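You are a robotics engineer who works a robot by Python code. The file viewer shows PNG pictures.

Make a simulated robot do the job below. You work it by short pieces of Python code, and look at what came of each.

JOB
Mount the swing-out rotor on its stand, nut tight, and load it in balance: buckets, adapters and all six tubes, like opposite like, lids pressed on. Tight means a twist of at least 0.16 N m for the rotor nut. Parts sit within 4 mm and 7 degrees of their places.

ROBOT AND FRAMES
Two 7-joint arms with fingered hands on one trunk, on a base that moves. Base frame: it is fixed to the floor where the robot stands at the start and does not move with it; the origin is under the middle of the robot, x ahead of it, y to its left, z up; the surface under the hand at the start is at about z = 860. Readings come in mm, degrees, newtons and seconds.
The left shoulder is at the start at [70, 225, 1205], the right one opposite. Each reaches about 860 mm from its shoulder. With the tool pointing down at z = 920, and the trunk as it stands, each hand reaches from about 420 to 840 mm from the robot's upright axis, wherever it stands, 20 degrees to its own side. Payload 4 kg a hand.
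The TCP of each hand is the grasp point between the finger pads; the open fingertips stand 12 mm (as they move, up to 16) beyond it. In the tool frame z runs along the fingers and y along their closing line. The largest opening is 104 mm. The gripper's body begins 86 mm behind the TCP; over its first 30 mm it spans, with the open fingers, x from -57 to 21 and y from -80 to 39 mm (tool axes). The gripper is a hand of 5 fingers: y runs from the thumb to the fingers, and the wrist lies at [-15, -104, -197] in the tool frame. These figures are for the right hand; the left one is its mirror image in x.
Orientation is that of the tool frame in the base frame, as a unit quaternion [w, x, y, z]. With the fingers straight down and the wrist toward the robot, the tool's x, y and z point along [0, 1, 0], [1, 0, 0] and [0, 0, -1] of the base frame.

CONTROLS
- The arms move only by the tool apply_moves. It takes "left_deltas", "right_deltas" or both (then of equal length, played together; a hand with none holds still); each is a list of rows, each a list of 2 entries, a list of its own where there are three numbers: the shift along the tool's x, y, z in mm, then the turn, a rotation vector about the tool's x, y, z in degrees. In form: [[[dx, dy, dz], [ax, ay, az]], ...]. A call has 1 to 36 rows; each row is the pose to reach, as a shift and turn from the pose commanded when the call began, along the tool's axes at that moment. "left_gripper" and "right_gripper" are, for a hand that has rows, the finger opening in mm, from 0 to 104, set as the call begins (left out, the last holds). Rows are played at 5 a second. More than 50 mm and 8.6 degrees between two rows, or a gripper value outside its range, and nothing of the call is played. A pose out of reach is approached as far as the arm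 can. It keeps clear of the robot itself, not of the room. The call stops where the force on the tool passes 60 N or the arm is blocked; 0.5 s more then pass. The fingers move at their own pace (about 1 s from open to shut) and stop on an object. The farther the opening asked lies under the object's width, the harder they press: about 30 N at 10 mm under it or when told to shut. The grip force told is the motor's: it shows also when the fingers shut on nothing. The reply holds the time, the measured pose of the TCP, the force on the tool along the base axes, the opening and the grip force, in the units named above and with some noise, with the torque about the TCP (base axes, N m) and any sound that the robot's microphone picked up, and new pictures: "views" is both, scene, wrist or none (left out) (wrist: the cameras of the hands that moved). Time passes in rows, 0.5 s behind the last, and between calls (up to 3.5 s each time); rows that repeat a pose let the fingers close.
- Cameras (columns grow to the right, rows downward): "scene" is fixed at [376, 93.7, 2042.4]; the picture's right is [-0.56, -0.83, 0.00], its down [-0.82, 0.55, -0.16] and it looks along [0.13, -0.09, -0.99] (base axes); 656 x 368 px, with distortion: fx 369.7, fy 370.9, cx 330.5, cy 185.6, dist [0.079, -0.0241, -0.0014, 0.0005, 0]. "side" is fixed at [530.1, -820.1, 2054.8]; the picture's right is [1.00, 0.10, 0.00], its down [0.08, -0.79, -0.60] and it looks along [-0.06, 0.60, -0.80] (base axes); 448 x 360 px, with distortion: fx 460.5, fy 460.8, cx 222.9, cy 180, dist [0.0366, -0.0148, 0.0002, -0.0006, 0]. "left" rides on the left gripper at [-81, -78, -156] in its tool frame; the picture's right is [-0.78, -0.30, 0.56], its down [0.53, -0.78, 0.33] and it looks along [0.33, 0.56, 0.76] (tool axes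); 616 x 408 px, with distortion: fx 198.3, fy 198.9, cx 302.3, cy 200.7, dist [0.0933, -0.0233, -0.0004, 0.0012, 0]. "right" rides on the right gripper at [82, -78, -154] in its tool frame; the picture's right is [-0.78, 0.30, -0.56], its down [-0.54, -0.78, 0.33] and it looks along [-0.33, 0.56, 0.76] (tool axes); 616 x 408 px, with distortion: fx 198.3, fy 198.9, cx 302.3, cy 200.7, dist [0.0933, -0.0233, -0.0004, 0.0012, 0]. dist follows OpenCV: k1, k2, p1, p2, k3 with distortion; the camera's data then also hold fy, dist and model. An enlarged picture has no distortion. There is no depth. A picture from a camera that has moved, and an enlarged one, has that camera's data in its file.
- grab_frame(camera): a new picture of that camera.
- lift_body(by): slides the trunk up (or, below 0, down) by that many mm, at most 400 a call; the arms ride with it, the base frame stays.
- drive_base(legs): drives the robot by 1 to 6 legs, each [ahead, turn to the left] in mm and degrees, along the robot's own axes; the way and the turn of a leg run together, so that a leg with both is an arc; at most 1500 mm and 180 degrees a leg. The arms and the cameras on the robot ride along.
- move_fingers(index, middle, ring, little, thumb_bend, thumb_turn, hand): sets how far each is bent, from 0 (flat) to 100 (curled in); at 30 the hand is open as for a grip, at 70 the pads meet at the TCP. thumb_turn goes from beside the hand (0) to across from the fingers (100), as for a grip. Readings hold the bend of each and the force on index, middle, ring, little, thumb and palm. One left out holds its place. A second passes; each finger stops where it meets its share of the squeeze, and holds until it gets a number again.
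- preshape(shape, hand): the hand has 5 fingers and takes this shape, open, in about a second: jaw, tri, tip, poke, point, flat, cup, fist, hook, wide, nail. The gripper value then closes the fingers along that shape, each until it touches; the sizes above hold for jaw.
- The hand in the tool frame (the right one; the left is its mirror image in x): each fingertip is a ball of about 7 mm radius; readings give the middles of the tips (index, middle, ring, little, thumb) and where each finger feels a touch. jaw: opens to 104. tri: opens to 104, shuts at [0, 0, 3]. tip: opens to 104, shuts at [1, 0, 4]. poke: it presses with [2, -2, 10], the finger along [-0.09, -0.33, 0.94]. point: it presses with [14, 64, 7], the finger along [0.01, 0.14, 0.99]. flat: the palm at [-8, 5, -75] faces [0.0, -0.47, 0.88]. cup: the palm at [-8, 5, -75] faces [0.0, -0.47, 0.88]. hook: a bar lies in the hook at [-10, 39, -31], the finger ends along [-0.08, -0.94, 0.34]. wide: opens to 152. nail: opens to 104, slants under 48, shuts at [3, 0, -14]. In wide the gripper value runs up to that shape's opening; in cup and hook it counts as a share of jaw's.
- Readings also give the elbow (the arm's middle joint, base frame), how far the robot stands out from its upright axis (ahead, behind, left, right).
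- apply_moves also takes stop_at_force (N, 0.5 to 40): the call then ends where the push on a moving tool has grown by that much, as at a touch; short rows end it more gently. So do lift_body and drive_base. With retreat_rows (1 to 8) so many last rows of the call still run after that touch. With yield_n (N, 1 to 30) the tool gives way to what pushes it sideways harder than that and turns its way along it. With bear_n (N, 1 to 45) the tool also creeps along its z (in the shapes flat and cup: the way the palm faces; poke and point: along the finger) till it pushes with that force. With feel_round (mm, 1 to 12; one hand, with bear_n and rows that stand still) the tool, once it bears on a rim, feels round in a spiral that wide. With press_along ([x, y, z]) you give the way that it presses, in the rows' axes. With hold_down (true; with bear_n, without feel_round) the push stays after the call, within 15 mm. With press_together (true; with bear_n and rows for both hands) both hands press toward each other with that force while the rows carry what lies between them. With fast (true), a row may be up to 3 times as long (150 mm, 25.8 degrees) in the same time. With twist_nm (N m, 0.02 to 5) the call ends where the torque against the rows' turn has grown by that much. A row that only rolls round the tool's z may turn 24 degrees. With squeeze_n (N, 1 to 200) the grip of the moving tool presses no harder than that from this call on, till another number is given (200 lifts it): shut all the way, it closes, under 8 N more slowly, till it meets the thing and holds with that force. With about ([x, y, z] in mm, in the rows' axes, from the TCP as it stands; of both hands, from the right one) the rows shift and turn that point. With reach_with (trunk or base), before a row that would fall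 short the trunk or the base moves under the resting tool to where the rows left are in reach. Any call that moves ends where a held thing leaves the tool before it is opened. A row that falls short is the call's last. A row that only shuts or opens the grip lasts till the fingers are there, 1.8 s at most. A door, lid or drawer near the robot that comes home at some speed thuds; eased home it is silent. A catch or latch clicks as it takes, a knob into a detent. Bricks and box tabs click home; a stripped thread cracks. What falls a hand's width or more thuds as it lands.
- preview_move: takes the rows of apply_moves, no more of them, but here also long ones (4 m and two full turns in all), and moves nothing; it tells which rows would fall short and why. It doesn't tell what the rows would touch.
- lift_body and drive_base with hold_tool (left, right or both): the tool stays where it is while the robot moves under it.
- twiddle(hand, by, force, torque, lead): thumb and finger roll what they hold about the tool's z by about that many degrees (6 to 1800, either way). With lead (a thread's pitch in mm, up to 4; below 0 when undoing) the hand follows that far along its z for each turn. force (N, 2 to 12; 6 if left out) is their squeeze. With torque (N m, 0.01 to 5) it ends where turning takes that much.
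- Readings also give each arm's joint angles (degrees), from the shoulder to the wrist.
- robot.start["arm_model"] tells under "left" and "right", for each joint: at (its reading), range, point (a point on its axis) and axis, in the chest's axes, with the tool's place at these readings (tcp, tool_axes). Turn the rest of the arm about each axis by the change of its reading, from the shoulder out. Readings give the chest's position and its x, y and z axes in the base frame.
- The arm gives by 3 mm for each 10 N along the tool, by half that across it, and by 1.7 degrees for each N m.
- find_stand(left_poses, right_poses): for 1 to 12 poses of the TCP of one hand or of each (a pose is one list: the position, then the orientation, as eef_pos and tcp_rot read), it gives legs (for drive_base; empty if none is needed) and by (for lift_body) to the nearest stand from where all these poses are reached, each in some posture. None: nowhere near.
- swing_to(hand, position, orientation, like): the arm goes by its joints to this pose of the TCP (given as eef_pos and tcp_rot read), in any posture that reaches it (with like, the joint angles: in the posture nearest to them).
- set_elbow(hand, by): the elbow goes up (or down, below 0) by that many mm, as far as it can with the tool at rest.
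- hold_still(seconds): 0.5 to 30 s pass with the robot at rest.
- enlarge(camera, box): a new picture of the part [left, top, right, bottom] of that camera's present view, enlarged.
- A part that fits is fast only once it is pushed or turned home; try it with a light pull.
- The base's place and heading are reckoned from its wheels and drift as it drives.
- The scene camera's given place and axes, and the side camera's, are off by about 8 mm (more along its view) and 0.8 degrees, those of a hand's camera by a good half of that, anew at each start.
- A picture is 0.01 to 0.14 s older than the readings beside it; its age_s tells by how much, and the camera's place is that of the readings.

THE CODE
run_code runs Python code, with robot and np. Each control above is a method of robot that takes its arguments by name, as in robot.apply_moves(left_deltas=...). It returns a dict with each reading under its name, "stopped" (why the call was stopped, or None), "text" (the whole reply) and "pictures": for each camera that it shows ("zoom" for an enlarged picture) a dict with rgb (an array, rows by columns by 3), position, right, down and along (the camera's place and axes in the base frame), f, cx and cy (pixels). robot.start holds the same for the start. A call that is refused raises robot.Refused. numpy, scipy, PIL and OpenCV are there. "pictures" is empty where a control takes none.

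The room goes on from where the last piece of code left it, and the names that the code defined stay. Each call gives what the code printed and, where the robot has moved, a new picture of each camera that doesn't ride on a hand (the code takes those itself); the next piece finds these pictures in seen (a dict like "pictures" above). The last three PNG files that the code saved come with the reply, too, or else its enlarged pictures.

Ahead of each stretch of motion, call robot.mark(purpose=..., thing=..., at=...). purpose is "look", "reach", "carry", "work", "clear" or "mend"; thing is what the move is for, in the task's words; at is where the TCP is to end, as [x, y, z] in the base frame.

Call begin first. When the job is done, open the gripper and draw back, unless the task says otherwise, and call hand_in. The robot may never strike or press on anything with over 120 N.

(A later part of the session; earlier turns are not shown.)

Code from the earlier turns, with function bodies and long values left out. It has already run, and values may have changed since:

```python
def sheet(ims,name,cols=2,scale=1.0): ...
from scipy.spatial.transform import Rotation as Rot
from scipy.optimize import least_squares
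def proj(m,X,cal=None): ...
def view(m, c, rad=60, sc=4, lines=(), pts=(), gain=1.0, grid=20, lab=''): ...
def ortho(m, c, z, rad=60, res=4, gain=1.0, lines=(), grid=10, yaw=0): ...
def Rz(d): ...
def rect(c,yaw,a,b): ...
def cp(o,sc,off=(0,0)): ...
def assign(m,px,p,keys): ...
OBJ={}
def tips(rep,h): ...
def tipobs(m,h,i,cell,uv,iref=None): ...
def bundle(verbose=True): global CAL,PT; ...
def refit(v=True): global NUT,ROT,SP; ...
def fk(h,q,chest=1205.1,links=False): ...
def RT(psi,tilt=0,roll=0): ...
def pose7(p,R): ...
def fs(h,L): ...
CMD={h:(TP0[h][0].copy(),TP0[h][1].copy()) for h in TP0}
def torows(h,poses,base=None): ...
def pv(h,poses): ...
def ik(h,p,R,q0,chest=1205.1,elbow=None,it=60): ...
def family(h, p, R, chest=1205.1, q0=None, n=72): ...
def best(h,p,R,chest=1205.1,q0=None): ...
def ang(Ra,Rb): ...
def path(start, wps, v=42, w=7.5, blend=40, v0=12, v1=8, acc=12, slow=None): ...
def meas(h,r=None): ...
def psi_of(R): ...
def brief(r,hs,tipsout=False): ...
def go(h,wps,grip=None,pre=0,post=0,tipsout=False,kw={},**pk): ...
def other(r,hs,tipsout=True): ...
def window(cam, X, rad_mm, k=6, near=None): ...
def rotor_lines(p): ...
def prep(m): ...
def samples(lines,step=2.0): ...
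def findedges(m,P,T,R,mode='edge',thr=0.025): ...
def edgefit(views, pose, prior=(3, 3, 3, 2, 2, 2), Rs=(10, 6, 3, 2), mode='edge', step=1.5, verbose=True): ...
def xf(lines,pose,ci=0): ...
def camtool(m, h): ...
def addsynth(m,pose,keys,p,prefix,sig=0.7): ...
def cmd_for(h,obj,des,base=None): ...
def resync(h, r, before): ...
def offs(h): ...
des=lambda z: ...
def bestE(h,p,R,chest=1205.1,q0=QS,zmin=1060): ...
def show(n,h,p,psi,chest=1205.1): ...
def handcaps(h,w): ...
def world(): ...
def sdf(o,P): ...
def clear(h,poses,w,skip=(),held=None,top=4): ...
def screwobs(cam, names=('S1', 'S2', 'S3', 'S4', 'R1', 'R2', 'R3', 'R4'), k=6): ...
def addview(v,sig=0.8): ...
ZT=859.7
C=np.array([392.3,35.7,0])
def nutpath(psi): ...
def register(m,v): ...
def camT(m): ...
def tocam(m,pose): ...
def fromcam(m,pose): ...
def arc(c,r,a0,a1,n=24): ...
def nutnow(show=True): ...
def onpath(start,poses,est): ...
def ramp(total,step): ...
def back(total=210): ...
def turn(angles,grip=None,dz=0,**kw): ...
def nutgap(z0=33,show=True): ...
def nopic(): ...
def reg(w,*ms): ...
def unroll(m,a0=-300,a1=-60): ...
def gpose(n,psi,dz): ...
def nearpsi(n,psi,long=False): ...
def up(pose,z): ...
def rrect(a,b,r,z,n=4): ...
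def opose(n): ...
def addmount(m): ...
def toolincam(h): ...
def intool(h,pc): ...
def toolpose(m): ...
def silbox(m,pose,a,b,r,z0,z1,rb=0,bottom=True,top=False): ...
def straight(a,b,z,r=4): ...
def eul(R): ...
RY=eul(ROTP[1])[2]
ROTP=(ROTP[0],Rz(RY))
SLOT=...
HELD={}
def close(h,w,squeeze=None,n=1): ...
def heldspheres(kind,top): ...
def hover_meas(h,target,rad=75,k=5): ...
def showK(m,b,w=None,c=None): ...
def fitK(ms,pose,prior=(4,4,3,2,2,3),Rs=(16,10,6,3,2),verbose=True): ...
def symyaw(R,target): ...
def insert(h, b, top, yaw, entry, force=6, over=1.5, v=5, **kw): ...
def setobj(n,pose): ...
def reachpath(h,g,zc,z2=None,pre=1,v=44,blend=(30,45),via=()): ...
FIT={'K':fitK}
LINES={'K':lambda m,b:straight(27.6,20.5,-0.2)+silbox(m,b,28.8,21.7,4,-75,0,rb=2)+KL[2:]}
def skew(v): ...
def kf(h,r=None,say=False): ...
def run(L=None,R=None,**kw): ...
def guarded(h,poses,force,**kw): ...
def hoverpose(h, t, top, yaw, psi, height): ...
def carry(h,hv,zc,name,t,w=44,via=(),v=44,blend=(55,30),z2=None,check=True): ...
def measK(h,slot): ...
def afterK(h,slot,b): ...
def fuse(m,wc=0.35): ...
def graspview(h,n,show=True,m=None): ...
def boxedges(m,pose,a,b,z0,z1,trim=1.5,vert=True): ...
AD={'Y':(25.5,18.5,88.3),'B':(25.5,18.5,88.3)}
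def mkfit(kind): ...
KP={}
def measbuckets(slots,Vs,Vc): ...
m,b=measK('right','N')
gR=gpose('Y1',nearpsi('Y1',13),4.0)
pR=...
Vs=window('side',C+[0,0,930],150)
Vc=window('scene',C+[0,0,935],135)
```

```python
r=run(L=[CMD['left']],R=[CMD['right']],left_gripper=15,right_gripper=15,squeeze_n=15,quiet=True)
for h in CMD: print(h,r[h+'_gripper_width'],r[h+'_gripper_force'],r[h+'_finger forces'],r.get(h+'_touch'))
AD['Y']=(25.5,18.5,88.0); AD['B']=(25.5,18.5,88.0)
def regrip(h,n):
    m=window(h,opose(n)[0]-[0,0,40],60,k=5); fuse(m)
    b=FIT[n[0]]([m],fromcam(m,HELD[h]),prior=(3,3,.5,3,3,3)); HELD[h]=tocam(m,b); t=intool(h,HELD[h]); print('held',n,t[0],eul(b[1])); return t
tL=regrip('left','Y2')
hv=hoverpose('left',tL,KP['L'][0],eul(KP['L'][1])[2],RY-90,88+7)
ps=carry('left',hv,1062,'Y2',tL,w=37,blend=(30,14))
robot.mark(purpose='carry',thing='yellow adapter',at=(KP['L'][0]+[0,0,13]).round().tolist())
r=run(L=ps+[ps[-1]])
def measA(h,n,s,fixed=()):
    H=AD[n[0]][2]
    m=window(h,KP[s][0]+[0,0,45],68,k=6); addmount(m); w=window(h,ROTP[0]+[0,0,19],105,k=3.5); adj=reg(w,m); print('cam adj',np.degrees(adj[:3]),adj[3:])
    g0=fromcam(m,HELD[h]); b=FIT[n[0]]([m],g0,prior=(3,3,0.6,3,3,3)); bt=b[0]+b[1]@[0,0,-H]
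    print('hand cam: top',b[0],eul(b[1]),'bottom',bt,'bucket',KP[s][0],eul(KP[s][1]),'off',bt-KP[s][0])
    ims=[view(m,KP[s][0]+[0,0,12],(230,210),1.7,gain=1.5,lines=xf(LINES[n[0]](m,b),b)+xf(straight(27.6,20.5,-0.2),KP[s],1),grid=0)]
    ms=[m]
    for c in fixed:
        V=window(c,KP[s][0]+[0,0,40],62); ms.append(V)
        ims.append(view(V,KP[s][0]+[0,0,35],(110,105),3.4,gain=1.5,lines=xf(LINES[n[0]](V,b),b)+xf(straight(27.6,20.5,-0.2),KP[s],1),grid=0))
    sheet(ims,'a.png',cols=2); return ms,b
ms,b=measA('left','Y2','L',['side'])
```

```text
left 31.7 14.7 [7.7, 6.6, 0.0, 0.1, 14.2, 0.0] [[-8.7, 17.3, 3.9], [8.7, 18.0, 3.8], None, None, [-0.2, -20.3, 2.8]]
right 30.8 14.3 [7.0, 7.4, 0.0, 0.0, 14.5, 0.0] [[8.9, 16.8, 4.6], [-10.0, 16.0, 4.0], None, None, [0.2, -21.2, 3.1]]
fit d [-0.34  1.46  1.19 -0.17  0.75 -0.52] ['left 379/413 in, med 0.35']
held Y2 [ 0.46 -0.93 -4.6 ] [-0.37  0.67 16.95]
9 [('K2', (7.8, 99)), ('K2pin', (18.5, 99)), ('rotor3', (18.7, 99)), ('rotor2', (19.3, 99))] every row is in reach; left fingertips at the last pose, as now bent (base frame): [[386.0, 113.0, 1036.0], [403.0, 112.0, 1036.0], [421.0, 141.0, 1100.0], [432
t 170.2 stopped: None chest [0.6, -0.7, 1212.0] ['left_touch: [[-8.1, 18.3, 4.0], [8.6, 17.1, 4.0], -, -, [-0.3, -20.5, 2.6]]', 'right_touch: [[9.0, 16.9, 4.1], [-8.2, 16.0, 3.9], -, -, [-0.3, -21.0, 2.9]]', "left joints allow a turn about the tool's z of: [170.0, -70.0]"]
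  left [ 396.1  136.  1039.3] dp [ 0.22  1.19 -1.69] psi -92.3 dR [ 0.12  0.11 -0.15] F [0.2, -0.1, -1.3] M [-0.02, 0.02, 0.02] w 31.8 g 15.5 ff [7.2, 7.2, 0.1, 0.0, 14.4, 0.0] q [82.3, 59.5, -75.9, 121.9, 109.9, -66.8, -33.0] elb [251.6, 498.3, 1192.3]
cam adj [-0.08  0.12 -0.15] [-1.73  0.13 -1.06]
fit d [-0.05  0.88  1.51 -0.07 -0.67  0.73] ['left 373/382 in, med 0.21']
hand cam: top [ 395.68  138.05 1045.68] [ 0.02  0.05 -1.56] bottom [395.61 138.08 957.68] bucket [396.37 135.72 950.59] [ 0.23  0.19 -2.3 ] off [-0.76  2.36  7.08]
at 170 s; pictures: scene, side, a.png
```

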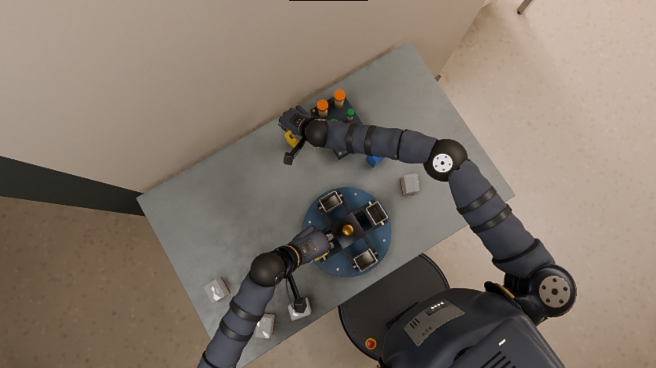

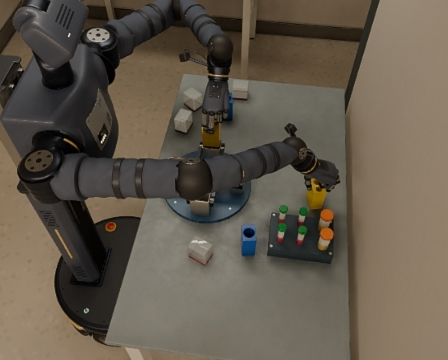

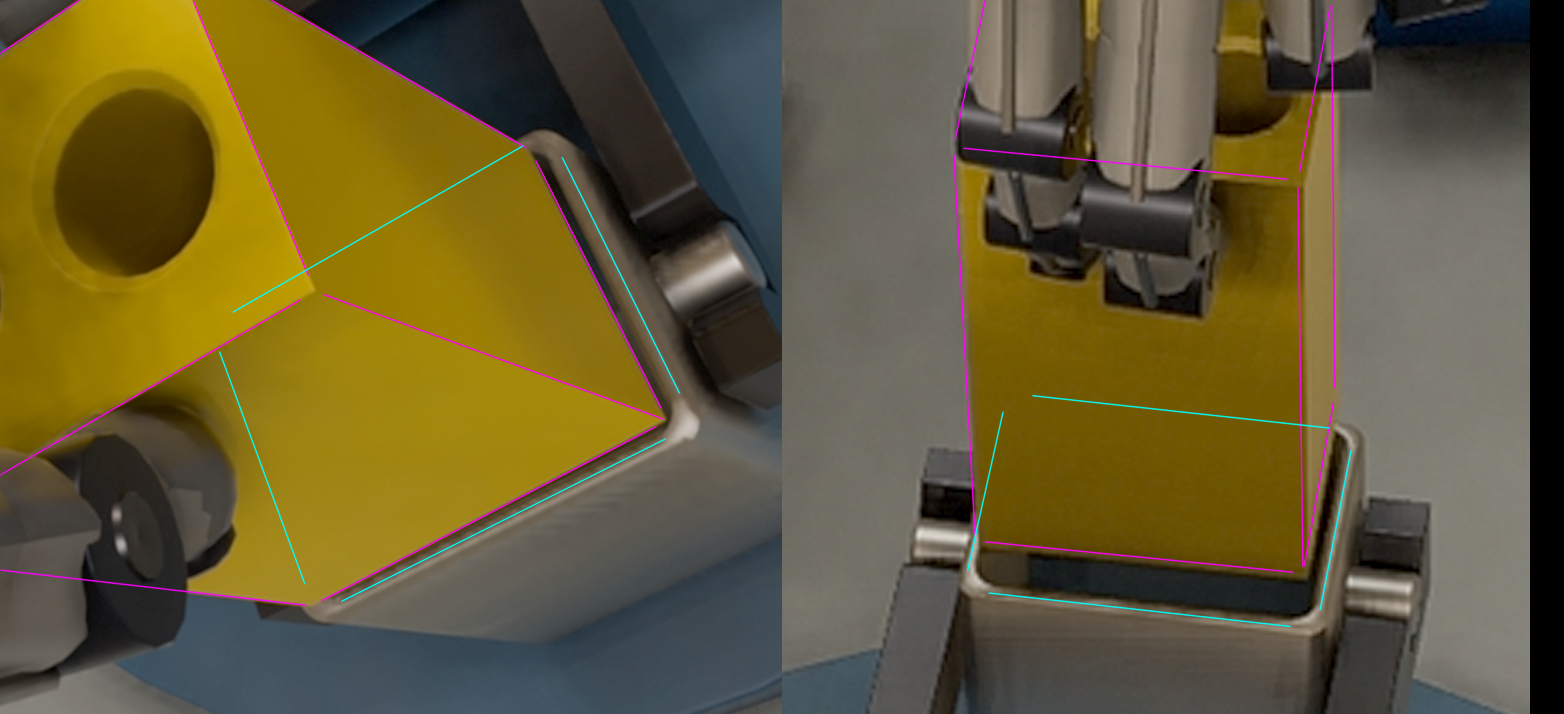

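```python
def fitdims(ms,pose,dims,Rs=(5,3,2,2),prior=(3,3,3,2,2,2)):
    x=np.zeros(9); p0,R0_=pose; d0=np.array(dims)
    S=[(m,)+samples(boxedges(m,pose,d0[0],d0[1],-d0[2],0),1.0) for m in ms]
    cur=lambda x,P:(P*(1+x[6:]/d0))@(Rot.from_rotvec(np.radians(x[3:6])).as_matrix()@R0_).T+p0+x[:3]
    for R in Rs:
        E=[]
        for m,P,T in S:
            q,n,ok=findedges(m,cur(x,P),T@R0_.T,R); E.append((m,P[ok],q[ok],n[ok]))
        def res(x):
            r=np.concatenate([((proj(m,cur(x,P))-q)*n).sum(1) for m,P,q,n in E]); c=.7
            return np.r_[np.sign(r)*c*np.sqrt(np.log1p((r/c)**2))/2,x/np.r_[prior,1,1,1]]
        x=least_squares(res,x+1e-3).x
    print('dims',d0+x[6:],'d',x[:6],[np.median(abs(((proj(m,cur(x,P))-q)*n).sum(1))).round(2) for m,P,q,n in E])
    return (p0+x[:3],Rot.from_rotvec(np.radians(x[3:6])).as_matrix()@R0_),tuple(d0+x[6:])
bj,dj=fitdims(ms,b,AD['Y']); bt=bj[0]+bj[1]@[0,0,-dj[2]]; print(bj[0],eul(bj[1]),'bottom off',bt-KP['L'][0])
b2=FIT['Y'](ms,b,prior=(3,3,3,2,2,2),Rs=(5,3,2)); print(b2[0],eul(b2[1]),'bottom off',b2[0]+b2[1]@[0,0,-88]-KP['L'][0])
k2=edgefit([(mm,straight(27.6,20.5,-0.2),'ridge') for mm in ms],KP['L'],prior=(1,1,.3,.3,.3,1),Rs=(3,2),step=1); print(k2[0],eul(k2[1]))
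print('tool',toolpose(ms[0])[0],CMD['left'][0])
```

```text
dims [25.76 18.66 87.73] d [ 0.67 -0.56 -1.08  0.1   0.11  0.04] [np.float64(0.11), np.float64(0.17)]
[ 396.35  137.49 1044.6 ] [ 0.12  0.16 -1.52] bottom off [-0.27  1.96  6.28]
fit d [ 0.53 -0.48 -1.23  0.11 -0.01  0.22] ['left 263/385 in, med 0.52', 'side 388/415 in, med 0.44']
[ 396.21  137.57 1044.45] [ 0.13  0.04 -1.34] bottom off [-0.22  2.05  5.85]
fit d [ 0.28  0.48 -0.38  0.12  0.05 -0.2 ] ['left 71/71 in, med 0.13', 'side 92/97 in, med 0.53']
[396.65 136.2  950.21] [ 0.35  0.24 -2.5 ]
tool [ 395.21  136.3  1039.45] [ 395.9   135.06 1040.66]
at 170 s; pictures: none, as the robot has not moved
```

```python
AD['Y']=AD['B']=(25.7,18.65,87.8)
def insertA(h,n,b,s,tgt=None,force=4,top=16.8,entry=3.0,v=5):
    H=AD[n[0]][2]; kp=tgt or KP[s]; Rd=Rz(symyaw(b[1],eul(kp[1])[2])); c=kp[0]
    w=[cmd_for(h,b,(c+[0,0,z],Rd)) for z in(H+entry,top)]
    z0=w[0][0][2]
    ps=path(CMD[h],w,v=v,v0=2,v1=2.5,acc=2,blend=0.7,slow=lambda p,s0,s1:2.0 if p[2]>z0-entry-4 else 9); print('rows',len(ps),'first shift',w[0][0]-CMD[h][0])
    return guarded(h,ps,force)
def afterA(h,n,s):
    m=window(h,KP[s][0]+[0,0,5],55,k=5); fuse(m); g0=fromcam(m,HELD[h]); print('top by grip',g0[0],'above rim',g0[0][2]-KP[s][0][2])
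    sheet([view(m,KP[s][0]+[0,0,5],(270,240),1.1,gain=1.5,grid=0)],'a.png',cols=1); return m
tg=((KP['L'][0]+k2[0])/2,Rz(-2.4)); tg[0][2]=950.6
HELD['left']=tocam(ms[0],bj)
r=insertA('left','Y2',bj,'L',tg); m=afterA('left','Y2','L')
```

```text
rows 20 first shift [ 0.13 -1.53 -3.19]
t 174.6 stopped: None chest [0.6, -0.6, 1212.0] ['left_touch: [[-9.2, 16.6, 3.5], [8.9, 17.4, 3.2], -, -, [-0.1, -20.3, 3.1]]', 'right_touch: [[8.7, 16.7, 3.8], [-9.3, 15.6, 4.2], -, -, [0.2, -20.6, 3.3]]', "left joints allow a turn about the tool's z of: [170.0, -160.0]"]
  left [397.1 133.4 962.9] dp [ 1.06 -0.12 -0.57] psi -93.1 dR [-0.    0.05 -0.05] F [-0.1, -0.2, -1.7] M [-0.04, 0.01, 0.04] w 31.1 g 15.2 ff [7.2, 7.2, 0.1, 0.0, 13.6, 0.1] q [72.8, 59.3, -79.9, 120.9, 101.9, -59.7, -38.2] elb [249.5, 497.6, 1163.1]
top by grip [397.18 134.82 968.22] above rim 17.624659288845123
at 175 s; pictures: scene, side, a.png
```

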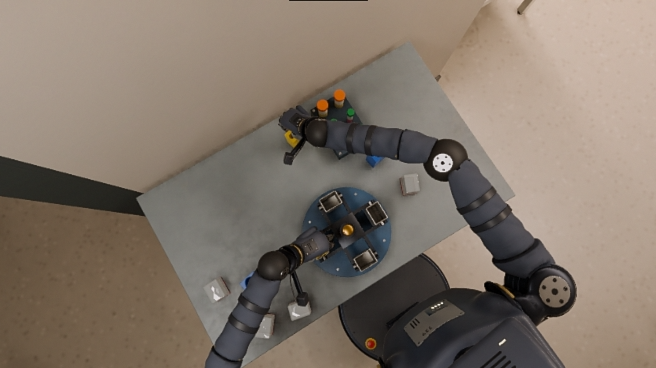

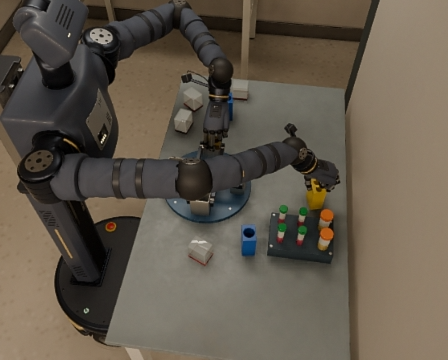

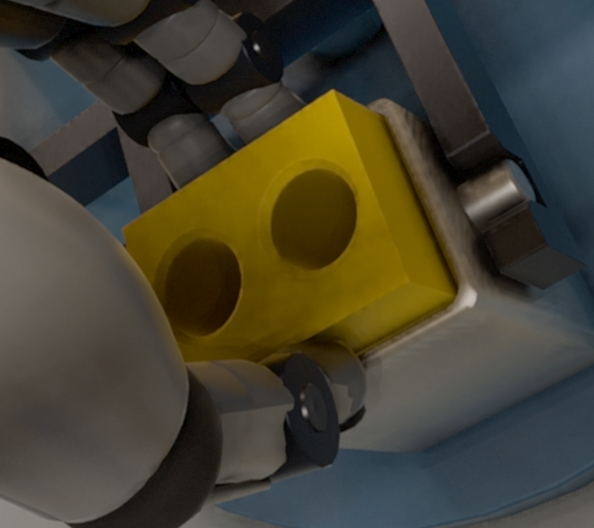

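```python
setobj('Y2',(KP['L'][0]+[0,0,16],Rz(RY)))
gL=gpose('B2',nearpsi('B2',8),4.0)
pL=[CMD['left']]+path(CMD['left'],[up(CMD['left'],1005),up(gL,1000),gL],v=46,w=8.2,v0=9,v1=5,acc=11,blend=[22,35])
print(len(pL),clear('left',pL[3:],58,skip=['B2']),pv('left',pL)[:160])
robot.mark(purpose='reach',thing='blue adapter',at=gL[0].round().tolist())
r=run(L=pL,left_gripper=58)
mL,bL,tL=graspview('left','B2',False)
tR=regrip('right','Y1')
hv=hoverpose('right',tR,KP['R'][0],eul(KP['R'][1])[2],RY+90,88+7)
ps=carry('right',hv,1066,'Y1',tR,w=37,blend=(35,18))
```

```text
19 [('Y2', (25.3, 2)), ('K2', (42.1, 2)), ('rotor2', (51.3, 5)), ('K2pin', (53.2, 2))] every row is in reach; left fingertips at the last pose, as now bent (base frame): [[448.0, 345.0, 940.0], [445.0, 363.0, 940.0], [417.0, 375.0, 1010.0], [414.0
t 179.8 stopped: None chest [0.7, 0.7, 1212.9] ['right_touch: [[9.8, 16.8, 3.8], [-9.3, 17.5, 3.7], -, -, [-0.4, -21.3, 2.8]]', "left joints allow a turn about the tool's z of: [220.0, -110.0]"]
  left [425.4 353.6 943.4] dp [ 1.46  2.39 -0.95] psi 8.1 dR [ 0.25 -0.06 -0.4 ] F [0.8, -0.4, 0.1] M [-0.01, -0.01, 0.0] w 58.0 g 0.1 ff [0.0, 0.1, 0.0, 0.0, 0.0, 0.0] q [65.3, 89.1, -81.3, 133.7, 44.4, -59.8, 66.3] elb [91.7, 554.9, 1205.3]
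fit d [-0.58  0.4  -0.38 -0.13 -0.29  0.31] ['left 356/389 in, med 0.28']
B2 fit [423.36 351.61 947.97] [ -0.13  -0.29 -81.18] top centre in tool [ 0.26 -1.61 -4.26] axes [-1.    0.01 -0.  ]
fit d [-1.37 -1.79 -0.79  0.3   0.29 -0.03] ['right 371/408 in, med 0.30']
held Y1 [-0.33 -2.11 -3.07] [  0.14   0.18 -76.18]
17 [('K4', (8.2, 99)), ('K4pin', (18.9, 99)), ('rotor3', (19.0, 99)), ('rotor2', (19.7, 99))] every row is in reach; right fingertips at the last pose, as now bent (base frame): [[379.0, -42.0, 1039.0], [396.0, -42.0, 1039.0], [412.0, -69.0, 1108.0], [42
at 180 s; pictures: scene, side, a.png
```

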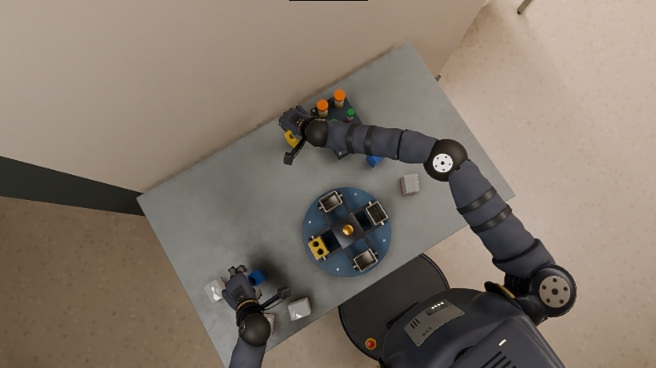

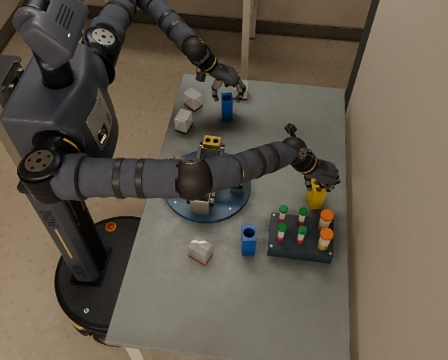

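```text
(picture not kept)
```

```python
AP={}
def measseated(n,s,cams=('side','scene'),z=16):
    Vs=[window(c,KP[s][0]+[0,0,5],45) for c in cams]; p0=(KP[s][0]+[0,0,z],KP[s][1]); a,b_,H=AD[n[0]]
    AP[s]=edgefit([(V,boxedges(V,p0,a,b_,-13,0)[:0]+straight(a,b_,0,r=1.5)) for V in Vs],p0,prior=(1.5,1.5,3,.7,.7,1.5),Rs=(5,3,2),step=1)
    print(n,'in',s,AP[s][0],eul(AP[s][1]),'over rim',AP[s][0]-KP[s][0]); setobj(n,AP[s]); return Vs
Vy=measseated('Y2','L')
sheet([ortho(Vy[1],AP['L'][0],AP['L'][0][2],34,6,gain=1.3,lines=[rect(AP['L'][0],eul(AP['L'][1])[2],51.4,37.3)]),view(Vy[0],AP['L'][0],(70,68),3,gain=1.3,grid=0)],'b.png')
robot.mark(purpose='carry',thing='yellow adapter',at=(KP['R'][0]+[0,0,13]).round().tolist())
r=run(R=ps+[ps[-1]])
ms,b=measA('right','Y1','R',[])
```

```text
fit d [ 0.74 -0.08  0.26 -0.08 -0.08 -0.76] ['side 162/162 in, med 0.05', 'scene 156/164 in, med 0.10']
Y2 in L [397.11 135.64 966.85] [ 0.15  0.11 -3.06] over rim [ 0.74 -0.08 16.26]
t 183.6 stopped: None chest [0.3, 0.2, 1210.0] ['right_touch: [[9.3, 16.5, 3.9], [-7.6, 17.3, 4.3], -, -, [0.3, -20.7, 3.0]]', "right joints allow a turn about the tool's z of: [200.0, -180.0]"]
  right [ 385.4  -61.5 1044.2] dp [-1.83  0.82  1.29] psi 87.3 dR [0.   0.   0.05] F [-0.4, -0.4, -0.8] M [0.04, -0.01, 0.01] w 29.2 g 14.7 ff [7.5, 6.8, 0.1, 0.0, 14.2, 0.0] q [106.8, 48.4, -102.7, 124.8, 109.3, -47.9, -17.1] elb [295.6, -458.4, 1275.5]
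cam adj [-0.04  0.06  0.02] [0.24 0.36 0.34]
fit d [-0.81 -0.39  0.86  0.37  0.42 -0.29] ['right 363/388 in, med 0.14']
hand cam: top [ 385.94  -63.46 1048.4 ] [ 0.15  0.57 -2.68] bottom [385.07 -63.22 960.6 ] bucket [387.46 -64.44 950.98] [-0.32 -0.08 -2.5 ] off [-2.39  1.22  9.62]
at 184 s; pictures: scene, side, b.png, a.png
```

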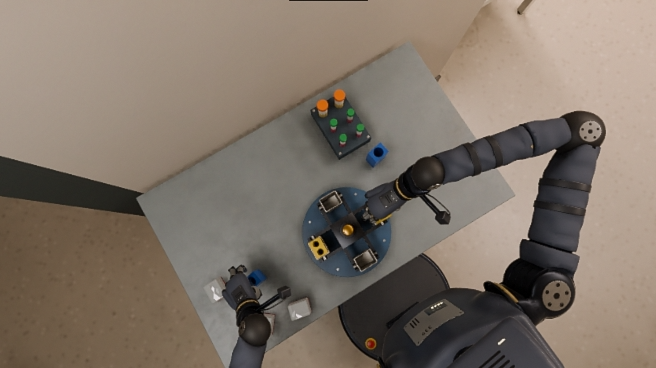

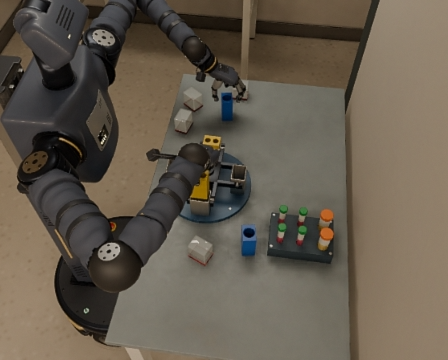

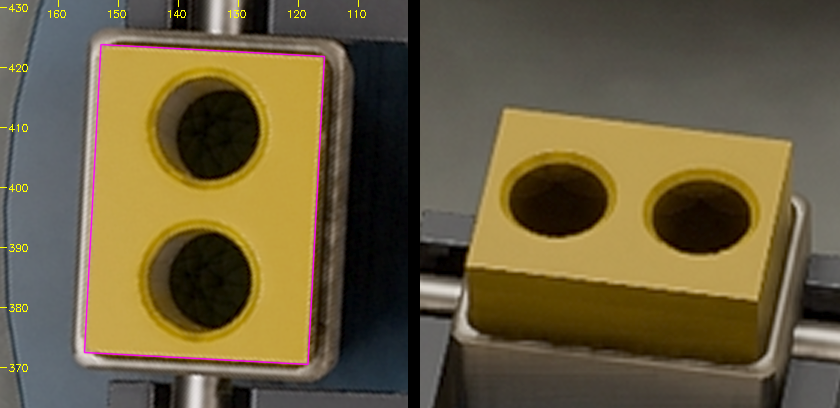

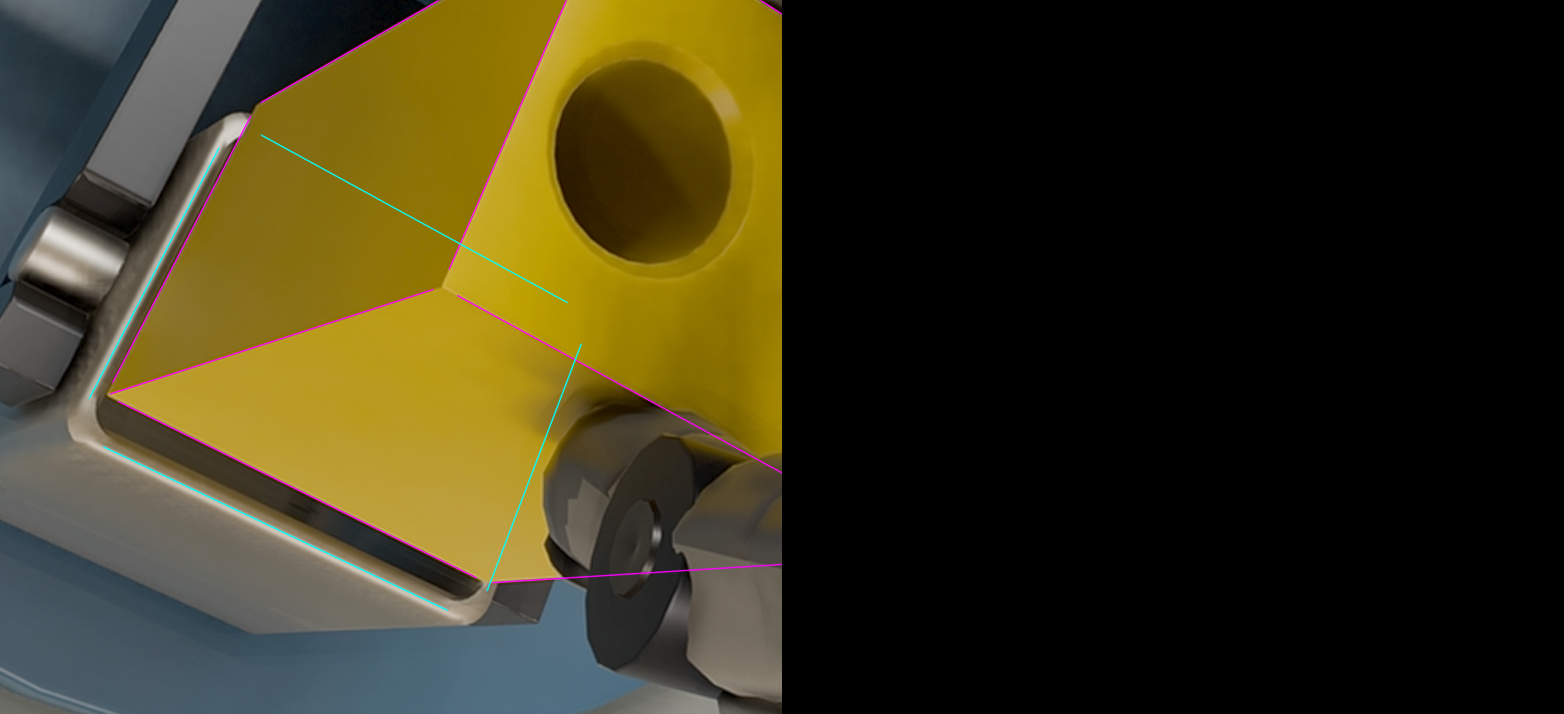

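```python
def joint(h,n,s,ms,b,cams=('side',),show=True):
    H=AD[n[0]][2]; ms=ms[:1]+[window(c,KP[s][0]+[0,0,40],62) for c in cams]
    bj=FIT[n[0]](ms,b,prior=(2,2,1.5,2,2,2),Rs=(4,3,2)); bt=bj[0]+bj[1]@[0,0,-H]
    k2=edgefit([(mm,straight(27.6,20.5,-0.2),'ridge') for mm in ms],KP[s],prior=(1,1,.2,.2,.2,1),Rs=(3,2),step=1)
    tg=((KP[s][0]+k2[0])/2,Rz((eul(KP[s][1])[2]+eul(k2[1])[2])/2))
    print('joint',bj[0],eul(bj[1]),'bottom off',bt-tg[0],'yaw',eul(tg[1])[2]); HELD[h]=tocam(ms[0],bj)
    if show and len(ms)>1: sheet([view(V,KP[s][0]+[0,0,35],(110,105),2.6,gain=1.5,lines=xf(LINES[n[0]](V,bj),bj)+xf(straight(27.6,20.5,-0.2),tg,1),grid=0) for V in ms[1:]],'b.png',cols=len(ms)-1)
    return bj,tg
bj,tg=joint('right','Y1','R',ms,b)
if np.linalg.norm(bj[0]-b[0])<2:
    r=insertA('right','Y1',bj,'R',tg,top=16.3); m=afterA('right','Y1','R')
```

```text
fit d [-0.24 -0.3   0.61  0.09 -0.04 -0.08] ['right 362/380 in, med 0.09', 'side 295/328 in, med 0.55']
fit d [-0.23 -0.26 -0.    0.04  0.01 -0.02] ['right 82/82 in, med 0.09', 'side 95/96 in, med 0.40']
joint [ 385.7   -63.76 1049.01] [ 0.25  0.53 -2.76] bottom off [-2.44  1.19 10.23] yaw -2.512816294704019
rows 22 first shift [ 1.68 -0.84 -7.23]
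t 188.4 stopped: None chest [1.1, -0.0, 1208.5] ['right_touch: [[9.2, 16.9, 4.2], [-9.7, 17.3, 6.3], -, -, [-0.3, -21.0, 3.1]]', "right joints allow a turn about the tool's z of: [150.0, -180.0]"]
  right [388.8 -64.1 963.3] dp [ 0.26 -1.1   1.86] psi 87.4 dR [ 0.01  0.2  -0.1 ] F [0.4, 1.7, 2.3] M [0.07, -0.04, -0.01] w 29.3 g 15.2 ff [7.8, 9.4, 0.0, 0.1, 14.1, 0.1] q [99.5, 47.1, -110.6, 124.2, 97.5, -39.3, -16.7] elb [303.7, -453.9, 1239.6]
top by grip [387.73 -65.48 966.36] above rim 15.371190315365993
at 188 s; pictures: scene, side, b.png, a.png
```

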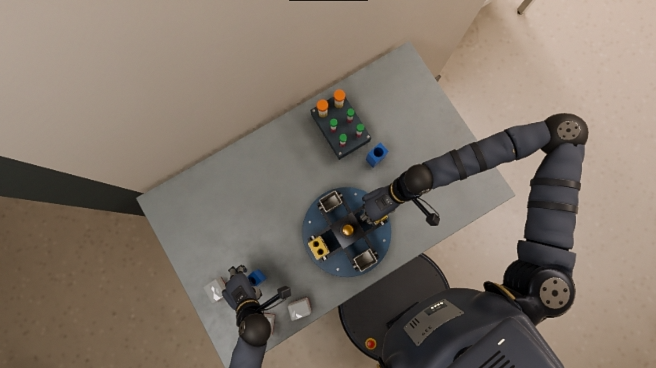

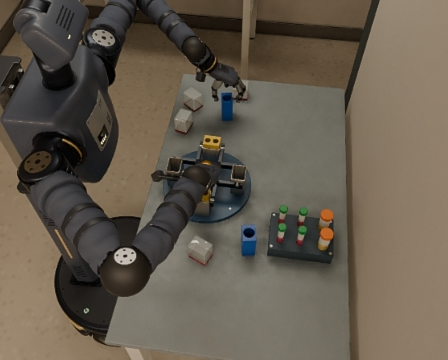

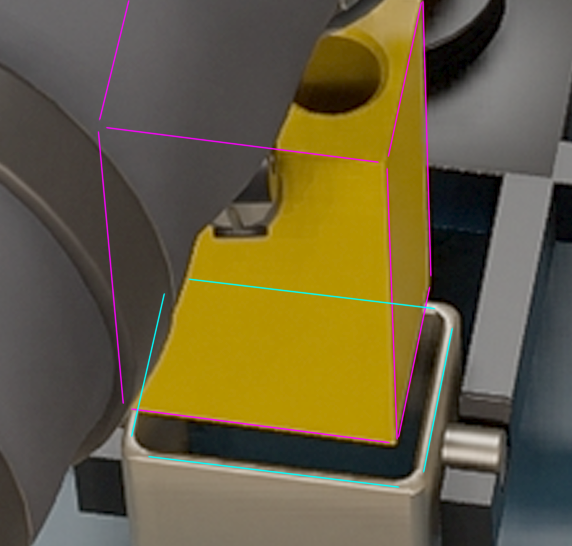

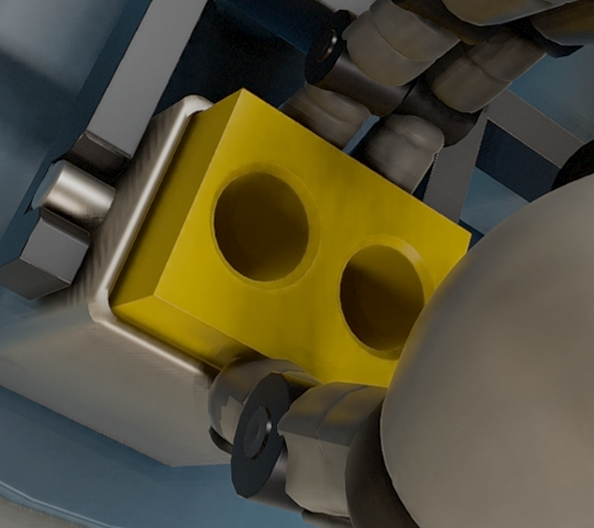

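```python
setobj('Y1',(KP['R'][0]+[0,0,16],Rz(RY)))
gR=gpose('B1',nearpsi('B1',97,long=True),3.6)
pR=[CMD['right']]+path(CMD['right'],[up(CMD['right'],1003),up(gR,998),gR],v=40,v0=9,v1=5,acc=11,blend=[22,30])
print(len(pR),clear('right',pR[3:],70,skip=['B1']),pv('right',pR)[:160])
robot.mark(purpose='reach',thing='blue adapter',at=gR[0].round().tolist())
r=run(R=pR,right_gripper=70)
mR,bR,tR=graspview('right','B1',False)
r=run(L=[CMD['left']],R=[CMD['right']],left_gripper=15,right_gripper=30,squeeze_n=15,quiet=True)
for h in CMD: print(h,r[h+'_gripper_width'],r[h+'_gripper_force'],r[h+'_finger forces'],r.get(h+'_touch'))
tL=regrip('left','B2')
hv=hoverpose('left',tL,KP['F'][0],eul(KP['F'][1])[2],RY,88+7)
ps=carry('left',hv,1070,'B2',tL,w=37,blend=(35,20),via=[([480,200,1070],RT(3))])
```

```text
11 [('Y1', (22.9, 2)), ('G2', (28.8, 8)), ('K4', (40.0, 2)), ('G1', (47.8, 8))] every row is in reach; right fingertips at the last pose, as now bent (base frame): [[525.0, -154.0, 941.0], [542.0, -152.0, 941.0], [563.0, -176.0, 1010.0], [5
t 192.1 stopped: None chest [0.5, 0.1, 1212.6] ["right joints allow a turn about the tool's z of: [50.0, -120.0]"]
  right [ 535.7 -174.5  944.9] dp [-0.92 -1.43  0.15] psi 97.3 dR [-0.11 -0.12 -0.24] F [0.7, 0.2, -0.2] M [0.01, 0.02, 0.02] w 70.4 g 0.2 ff [0.0, 0.1, 0.1, 0.0, 0.1, 0.0] q [88.0, 46.1, -99.3, 84.3, 125.1, -62.9, -70.9] elb [313.5, -450.5, 1198.5]
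fit d [ 0.73 -0.35 -0.94  0.05  0.05  0.66] ['right 428/485 in, med 0.27']
B1 fit [ 537.35 -173.42  947.4 ] [  0.05   0.05 -81.75] top centre in tool [-1.04 -0.04 -1.9 ] axes [-0.01 -1.    0.  ]
left 31.6 14.8 [8.0, 7.2, 0.0, 0.0, 15.1, 0.1] [[-9.3, 18.3, 3.6], [9.1, 17.4, 3.2], None, None, [0.6, -20.6, 3.3]]
right 44.9 15.2 [7.9, 7.2, 0.0, 0.1, 14.8, 0.0] [[9.4, 23.7, 4.1], [-8.1, 24.7, 3.5], None, None, [0.0, -26.9, 2.3]]
fit d [ 1.18  0.77 -0.8   0.07  0.21  0.41] ['left 367/398 in, med 0.30']
held B2 [ 0.85 -0.34 -3.46] [ -0.05  -0.08 -80.77]
15 [('K1', (7.9, 99)), ('rotor1', (18.4, 99)), ('K1pin', (18.6, 99)), ('rotor0', (19.8, 99))] every row is in reach; left fingertips at the last pose, as now bent (base frame): [[513.0, 19.0, 1038.0], [514.0, 37.0, 1038.0], [486.0, 54.0, 1102.0], [486.0,
at 193 s; pictures: scene, side, a.png
```

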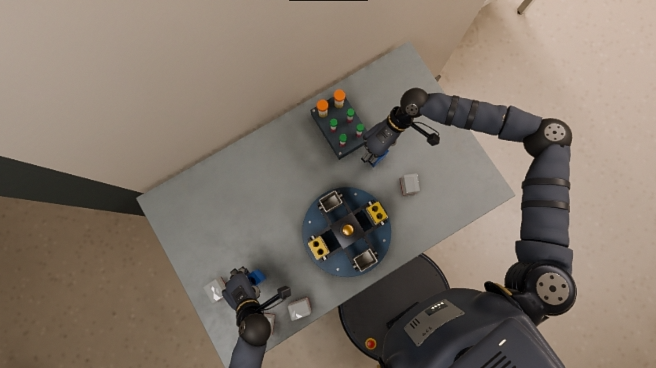

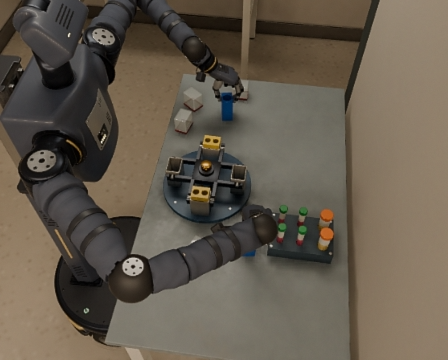

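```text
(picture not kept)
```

```python
measseated('Y1','R')
robot.mark(purpose='carry',thing='blue adapter',at=(KP['F'][0]+[0,0,13]).round().tolist())
r=run(L=ps+[ps[-1]])
ms,b=measA('left','B2','F',['side'])
bj,dj=fitdims(ms,b,AD['B']); bt=bj[0]+bj[1]@[0,0,-dj[2]]; print(bj[0],eul(bj[1]),'bottom off',bt-KP['F'][0])
```

```text
fit d [ 0.15 -0.38  0.33  0.3   0.02 -0.14] ['side 155/155 in, med 0.16', 'scene 163/164 in, med 0.39']
Y1 in R [387.6  -64.82 967.32] [-0.02 -0.05 -2.64] over rim [ 0.15 -0.38 16.33]
t 196.9 stopped: None chest [-0.2, -0.9, 1215.9] ['left_touch: [[-9.0, 18.2, 4.1], [9.0, 16.9, 3.9], -, -, [0.1, -20.0, 2.8]]', 'right_touch: [[9.7, 24.4, 3.7], [-7.9, 24.3, 3.4], -, -, [1.0, -27.3, 2.8]]', "left joints allow a turn about the tool's z of: [230.0, -130.0]"]
  left [ 491.9   30.3 1042.5] dp [-0.01  0.37  0.27] psi -3.3 dR [0.25 0.07 0.19] F [0.9, 0.4, -0.4] M [0.0, -0.01, 0.0] w 31.2 g 14.9 ff [7.8, 7.2, 0.1, 0.1, 15.1, 0.0] q [85.6, 26.9, -80.9, 118.2, 52.7, -95.2, 83.1] elb [375.8, 356.9, 1198.1]
cam adj [-0.15  0.09 -0.17] [ 0.54  0.49 -0.56]
fit d [ 1.12  0.97 -1.67 -0.09  0.79 -0.23] ['left 371/388 in, med 0.26']
hand cam: top [ 491.41   32.23 1044.33] [  0.07   0.56 -92.43] bottom [490.54  32.33 956.53] bucket [491.62  30.79 950.7 ] [-0.07  0.02 87.41] off [-1.08  1.54  5.83]
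dims [25.3  18.4  88.44] d [-1.68 -1.62  2.32  0.56 -0.64 -0.05] [np.float64(0.21), np.float64(0.42)]
[ 489.72   30.62 1046.65] [  0.62  -0.07 -92.48] bottom off [-1.78  0.78  7.51]
at 197 s; pictures: scene, side, a.png
```

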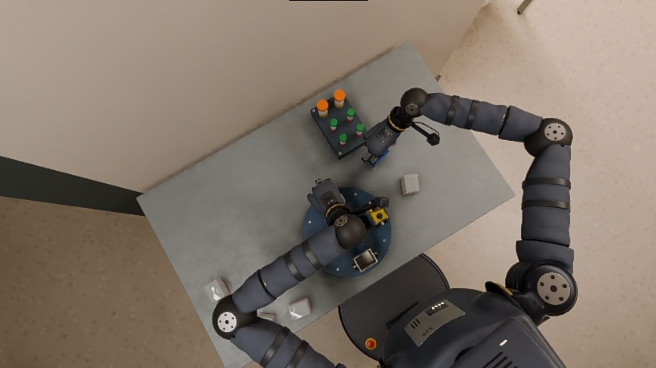

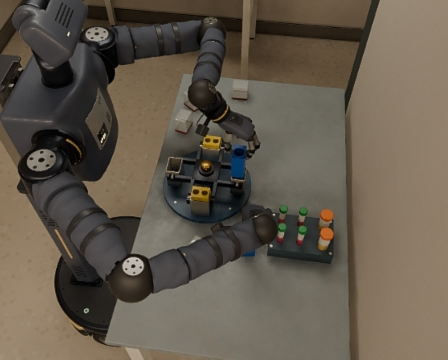

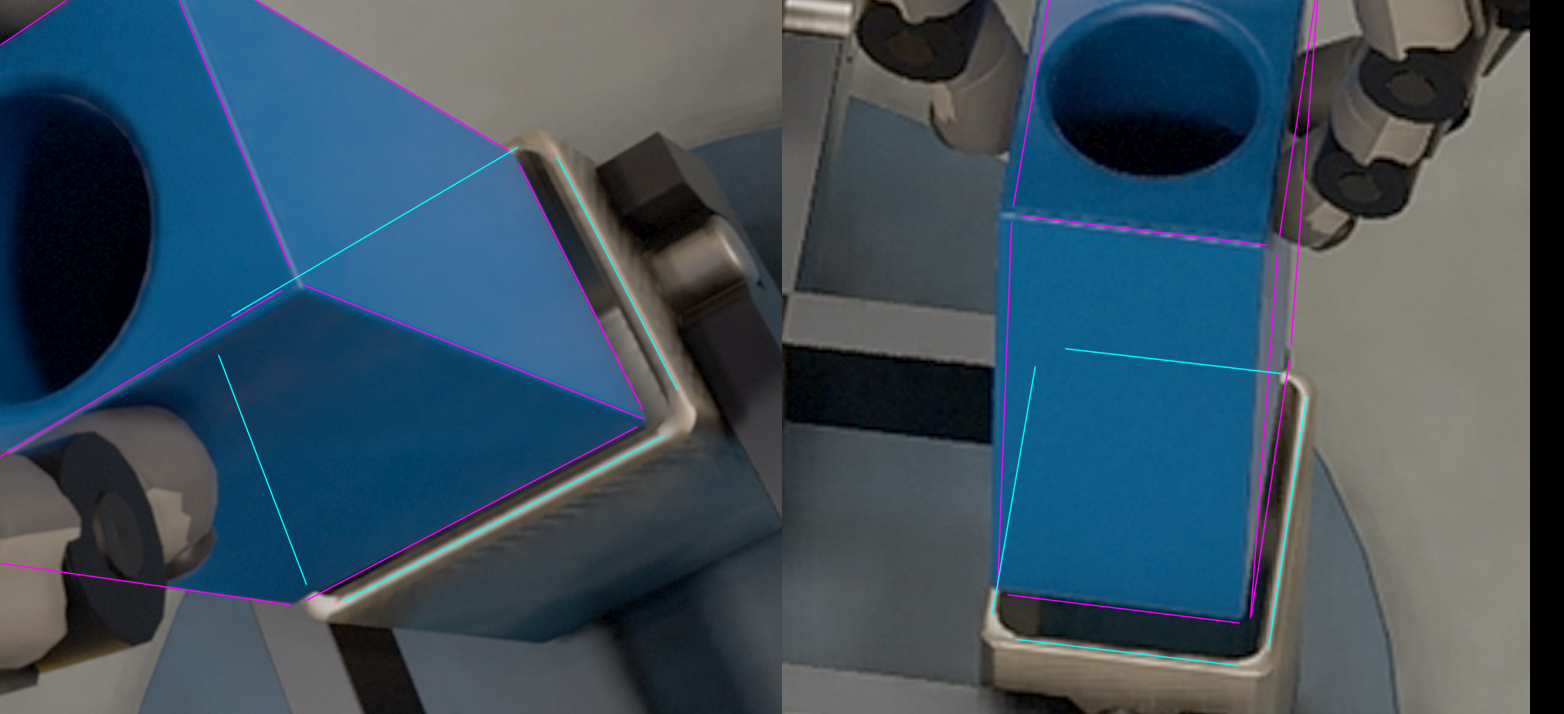

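```python
AD['B']=(25.3,18.4,88.3)
bj,tg=joint('left','B2','F',ms,bj)
r=insertA('left','B2',bj,'F',tg,top=16.6); m=afterA('left','B2','F')
```

```text
fit d [ 0.01  0.03 -0.03 -0.04  0.02  0.01] ['left 354/378 in, med 0.23', 'side 411/472 in, med 0.44']
fit d [-0.06 -0.23 -0.06  0.04  0.    0.11] ['left 82/82 in, med 0.06', 'side 87/87 in, med 0.19']
joint [ 489.73   30.65 1046.62] [  0.58  -0.05 -92.47] bottom off [-1.78  0.86  7.65] yaw 87.46346415461609
rows 21 first shift [ 1.85 -0.01 -4.64]
t 201.4 stopped: None chest [-0.2, -0.8, 1215.6] ['left_touch: [[-7.7, 18.3, 4.4], [8.9, 16.3, 4.4], -, -, [-0.5, -20.0, 3.1]]', 'right_touch: [[8.7, 23.8, 4.0], [-9.4, 23.8, 4.1], -, -, [0.1, -27.8, 2.6]]', "left joints allow a turn about the tool's z of: [230.0, -100.0]"]
  left [494.5  29.6 961.4] dp [ 0.7  -0.37 -1.5 ] psi -3.8 dR [ 0.07 -0.2  -0.24] F [-1.4, 0.7, -1.3] M [0.03, 0.03, -0.03] w 30.7 g 14.9 ff [7.7, 6.8, 0.0, 0.0, 14.7, 0.1] q [77.8, 28.0, -87.5, 117.2, 41.9, -88.2, 85.1] elb [363.8, 358.4, 1154.9]
top by grip [493.12  30.24 966.98] above rim 16.279444005280425
at 201 s; pictures: scene, side, b.png, a.png
```

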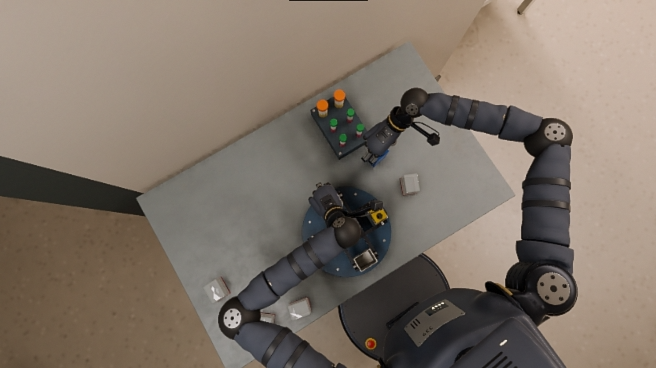

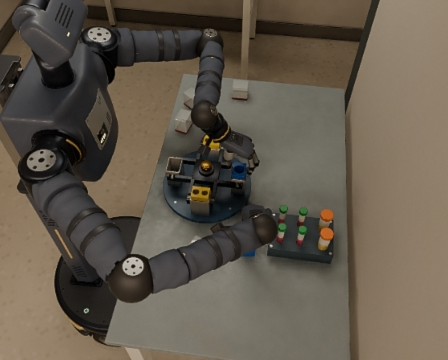

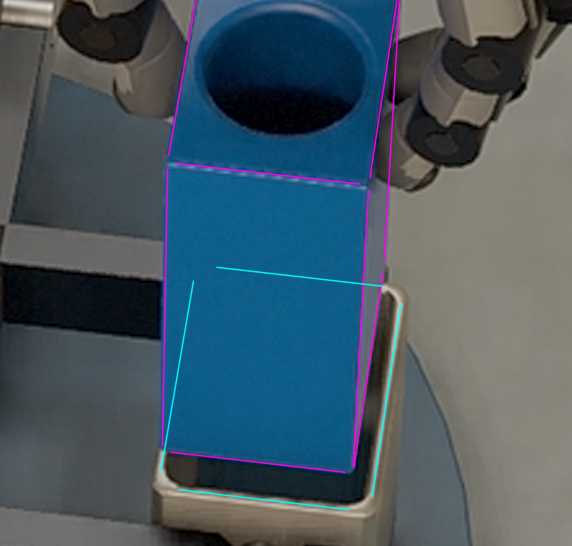

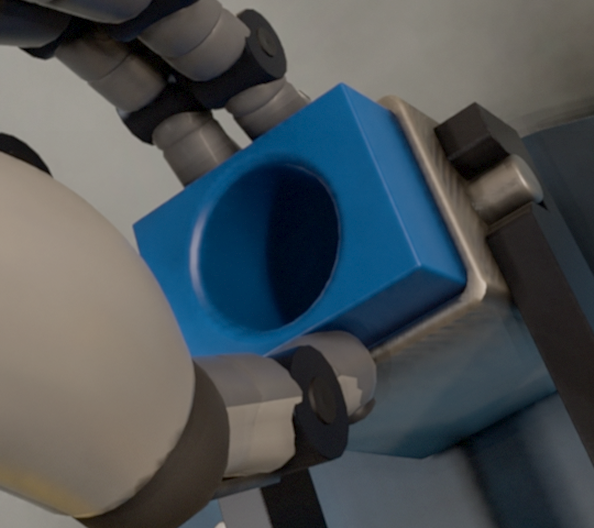

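```python
setobj('B2',(KP['F'][0]+[0,0,16],Rz(RY+90)))
LD=[28.75,21.8,58.5,7.0]
def lidedges(m,pose,top=True):
    a,b,H,hs=LD; L=boxedges(m,pose,a,b,-H,-H+hs,trim=1.5,vert=False); c=pose[1].T@(camT(m)[0]-pose[0])
    vis=lambda e:(abs(e[0,0]-e[1,0])<1e-6 and c[0]*np.sign(e[0,0])>a) or (abs(e[0,1]-e[1,1])<1e-6 and c[1]*np.sign(e[0,1])>b)
    return [e for e in L if vis(e)]
def lidbody(m,pose):
    a,b,H,hs=LD; r=3.5; c=pose[1].T@(camT(m)[0]-pose[0]); L=silbox(m,pose,a,b,r,-H+hs,-1,bottom=False)
    for ax,half,oth in((0,a,b),(1,b,a)):
        for s in(1,-1):
            if c[ax]*s<half-3:
                d=np.array([c[ax]*s-half,c[2]]); d/=np.linalg.norm(d); nrm=np.array([d[1],-d[0]]); u=s*(half-r+r*nrm[0]); z=-r+r*nrm[1]
                L.append(np.array([[u,t*(oth-r-1),z] if ax==0 else [t*(oth-r-1),u,z] for t in(-1,1)]))
    return L
def fitL(ms,pose,prior=(4,4,3,2,2,3),Rs=(10,6,3,2),verbose=True):
    return edgefit([(m,lidedges(m,pose)) for m in ms]+[(m,lidbody(m,pose)) for m in ms],pose,prior=prior,Rs=Rs,step=1.0,verbose=verbose)
FIT['L']=fitL; LINES['L']=lambda m,b:lidedges(m,b)+lidbody(m,b)
ims=[]
for n in ['L4','L3','L2']:
    OBJ[n]['zt']=ZT+58.7; p0=opose(n); ms_=[window(c,p0[0]-[0,0,29],55) for c in(('side','scene') if n=='L4' else('side',))]
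    b_=fitL(ms_,p0,prior=(2,2,.3,.05,.05,1.5),Rs=(5,3,2)); print(n,b_[0],eul(b_[1]))
    ims+=[view(V,p0[0]-[0,0,29],(85,85),2.2,gain=1.2,lines=xf(LINES['L'](V,b_),b_),grid=0) for V in ms_]
    if n=='L4': setobj(n,b_)
OBJ['L1']['zt']=ZT+58.7
sheet(ims,'a.png',cols=4)
gL=gpose('L4',nearpsi('L4',-91),12)
pL=[CMD['left']]+path(CMD['left'],[up(CMD['left'],1012),up(gL,1000),gL],v=46,w=8.2,v0=9,v1=5,acc=11,blend=[22,45])
print(len(pL),clear('left',pL[3:],62,skip=['L4']),pv('left',pL)[:160])
```

```text
fit d [ 0.07  0.22 -0.06 -0.01  0.    0.28] ['side 185/188 in, med 0.20', 'scene 183/188 in, med 0.15', 'side 97/157 in, med 0.75', 'scene 109/156 in, med 0.32']
L4 [462.84 460.25 918.34] [-0.01  0.   -1.05]
fit d [-0.72  0.69  0.03 -0.    0.   -0.42] ['side 89/89 in, med 0.20', 'side 98/104 in, med 0.35']
L3 [296.4  393.59 918.43] [ -0.     0.   -39.81]
fit d [-0.08  0.32  0.05 -0.   -0.01  0.11] ['side 187/187 in, med 0.17', 'side 76/89 in, med 0.34']
L2 [279.19 282.04 918.45] [-0.   -0.01 74.7 ]
18 [('table', (34.6, 2)), ('B2', (35.8, 2)), ('Y2', (40.3, 12)), ('K1', (50.8, 2))] every row is in reach; left fingertips at the last pose, as now bent (base frame): [[455.0, 438.0, 902.0], [472.0, 437.0, 902.0], [488.0, 463.0, 972.0], [500.0,
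at 201 s; pictures: scene, side, a.png
```

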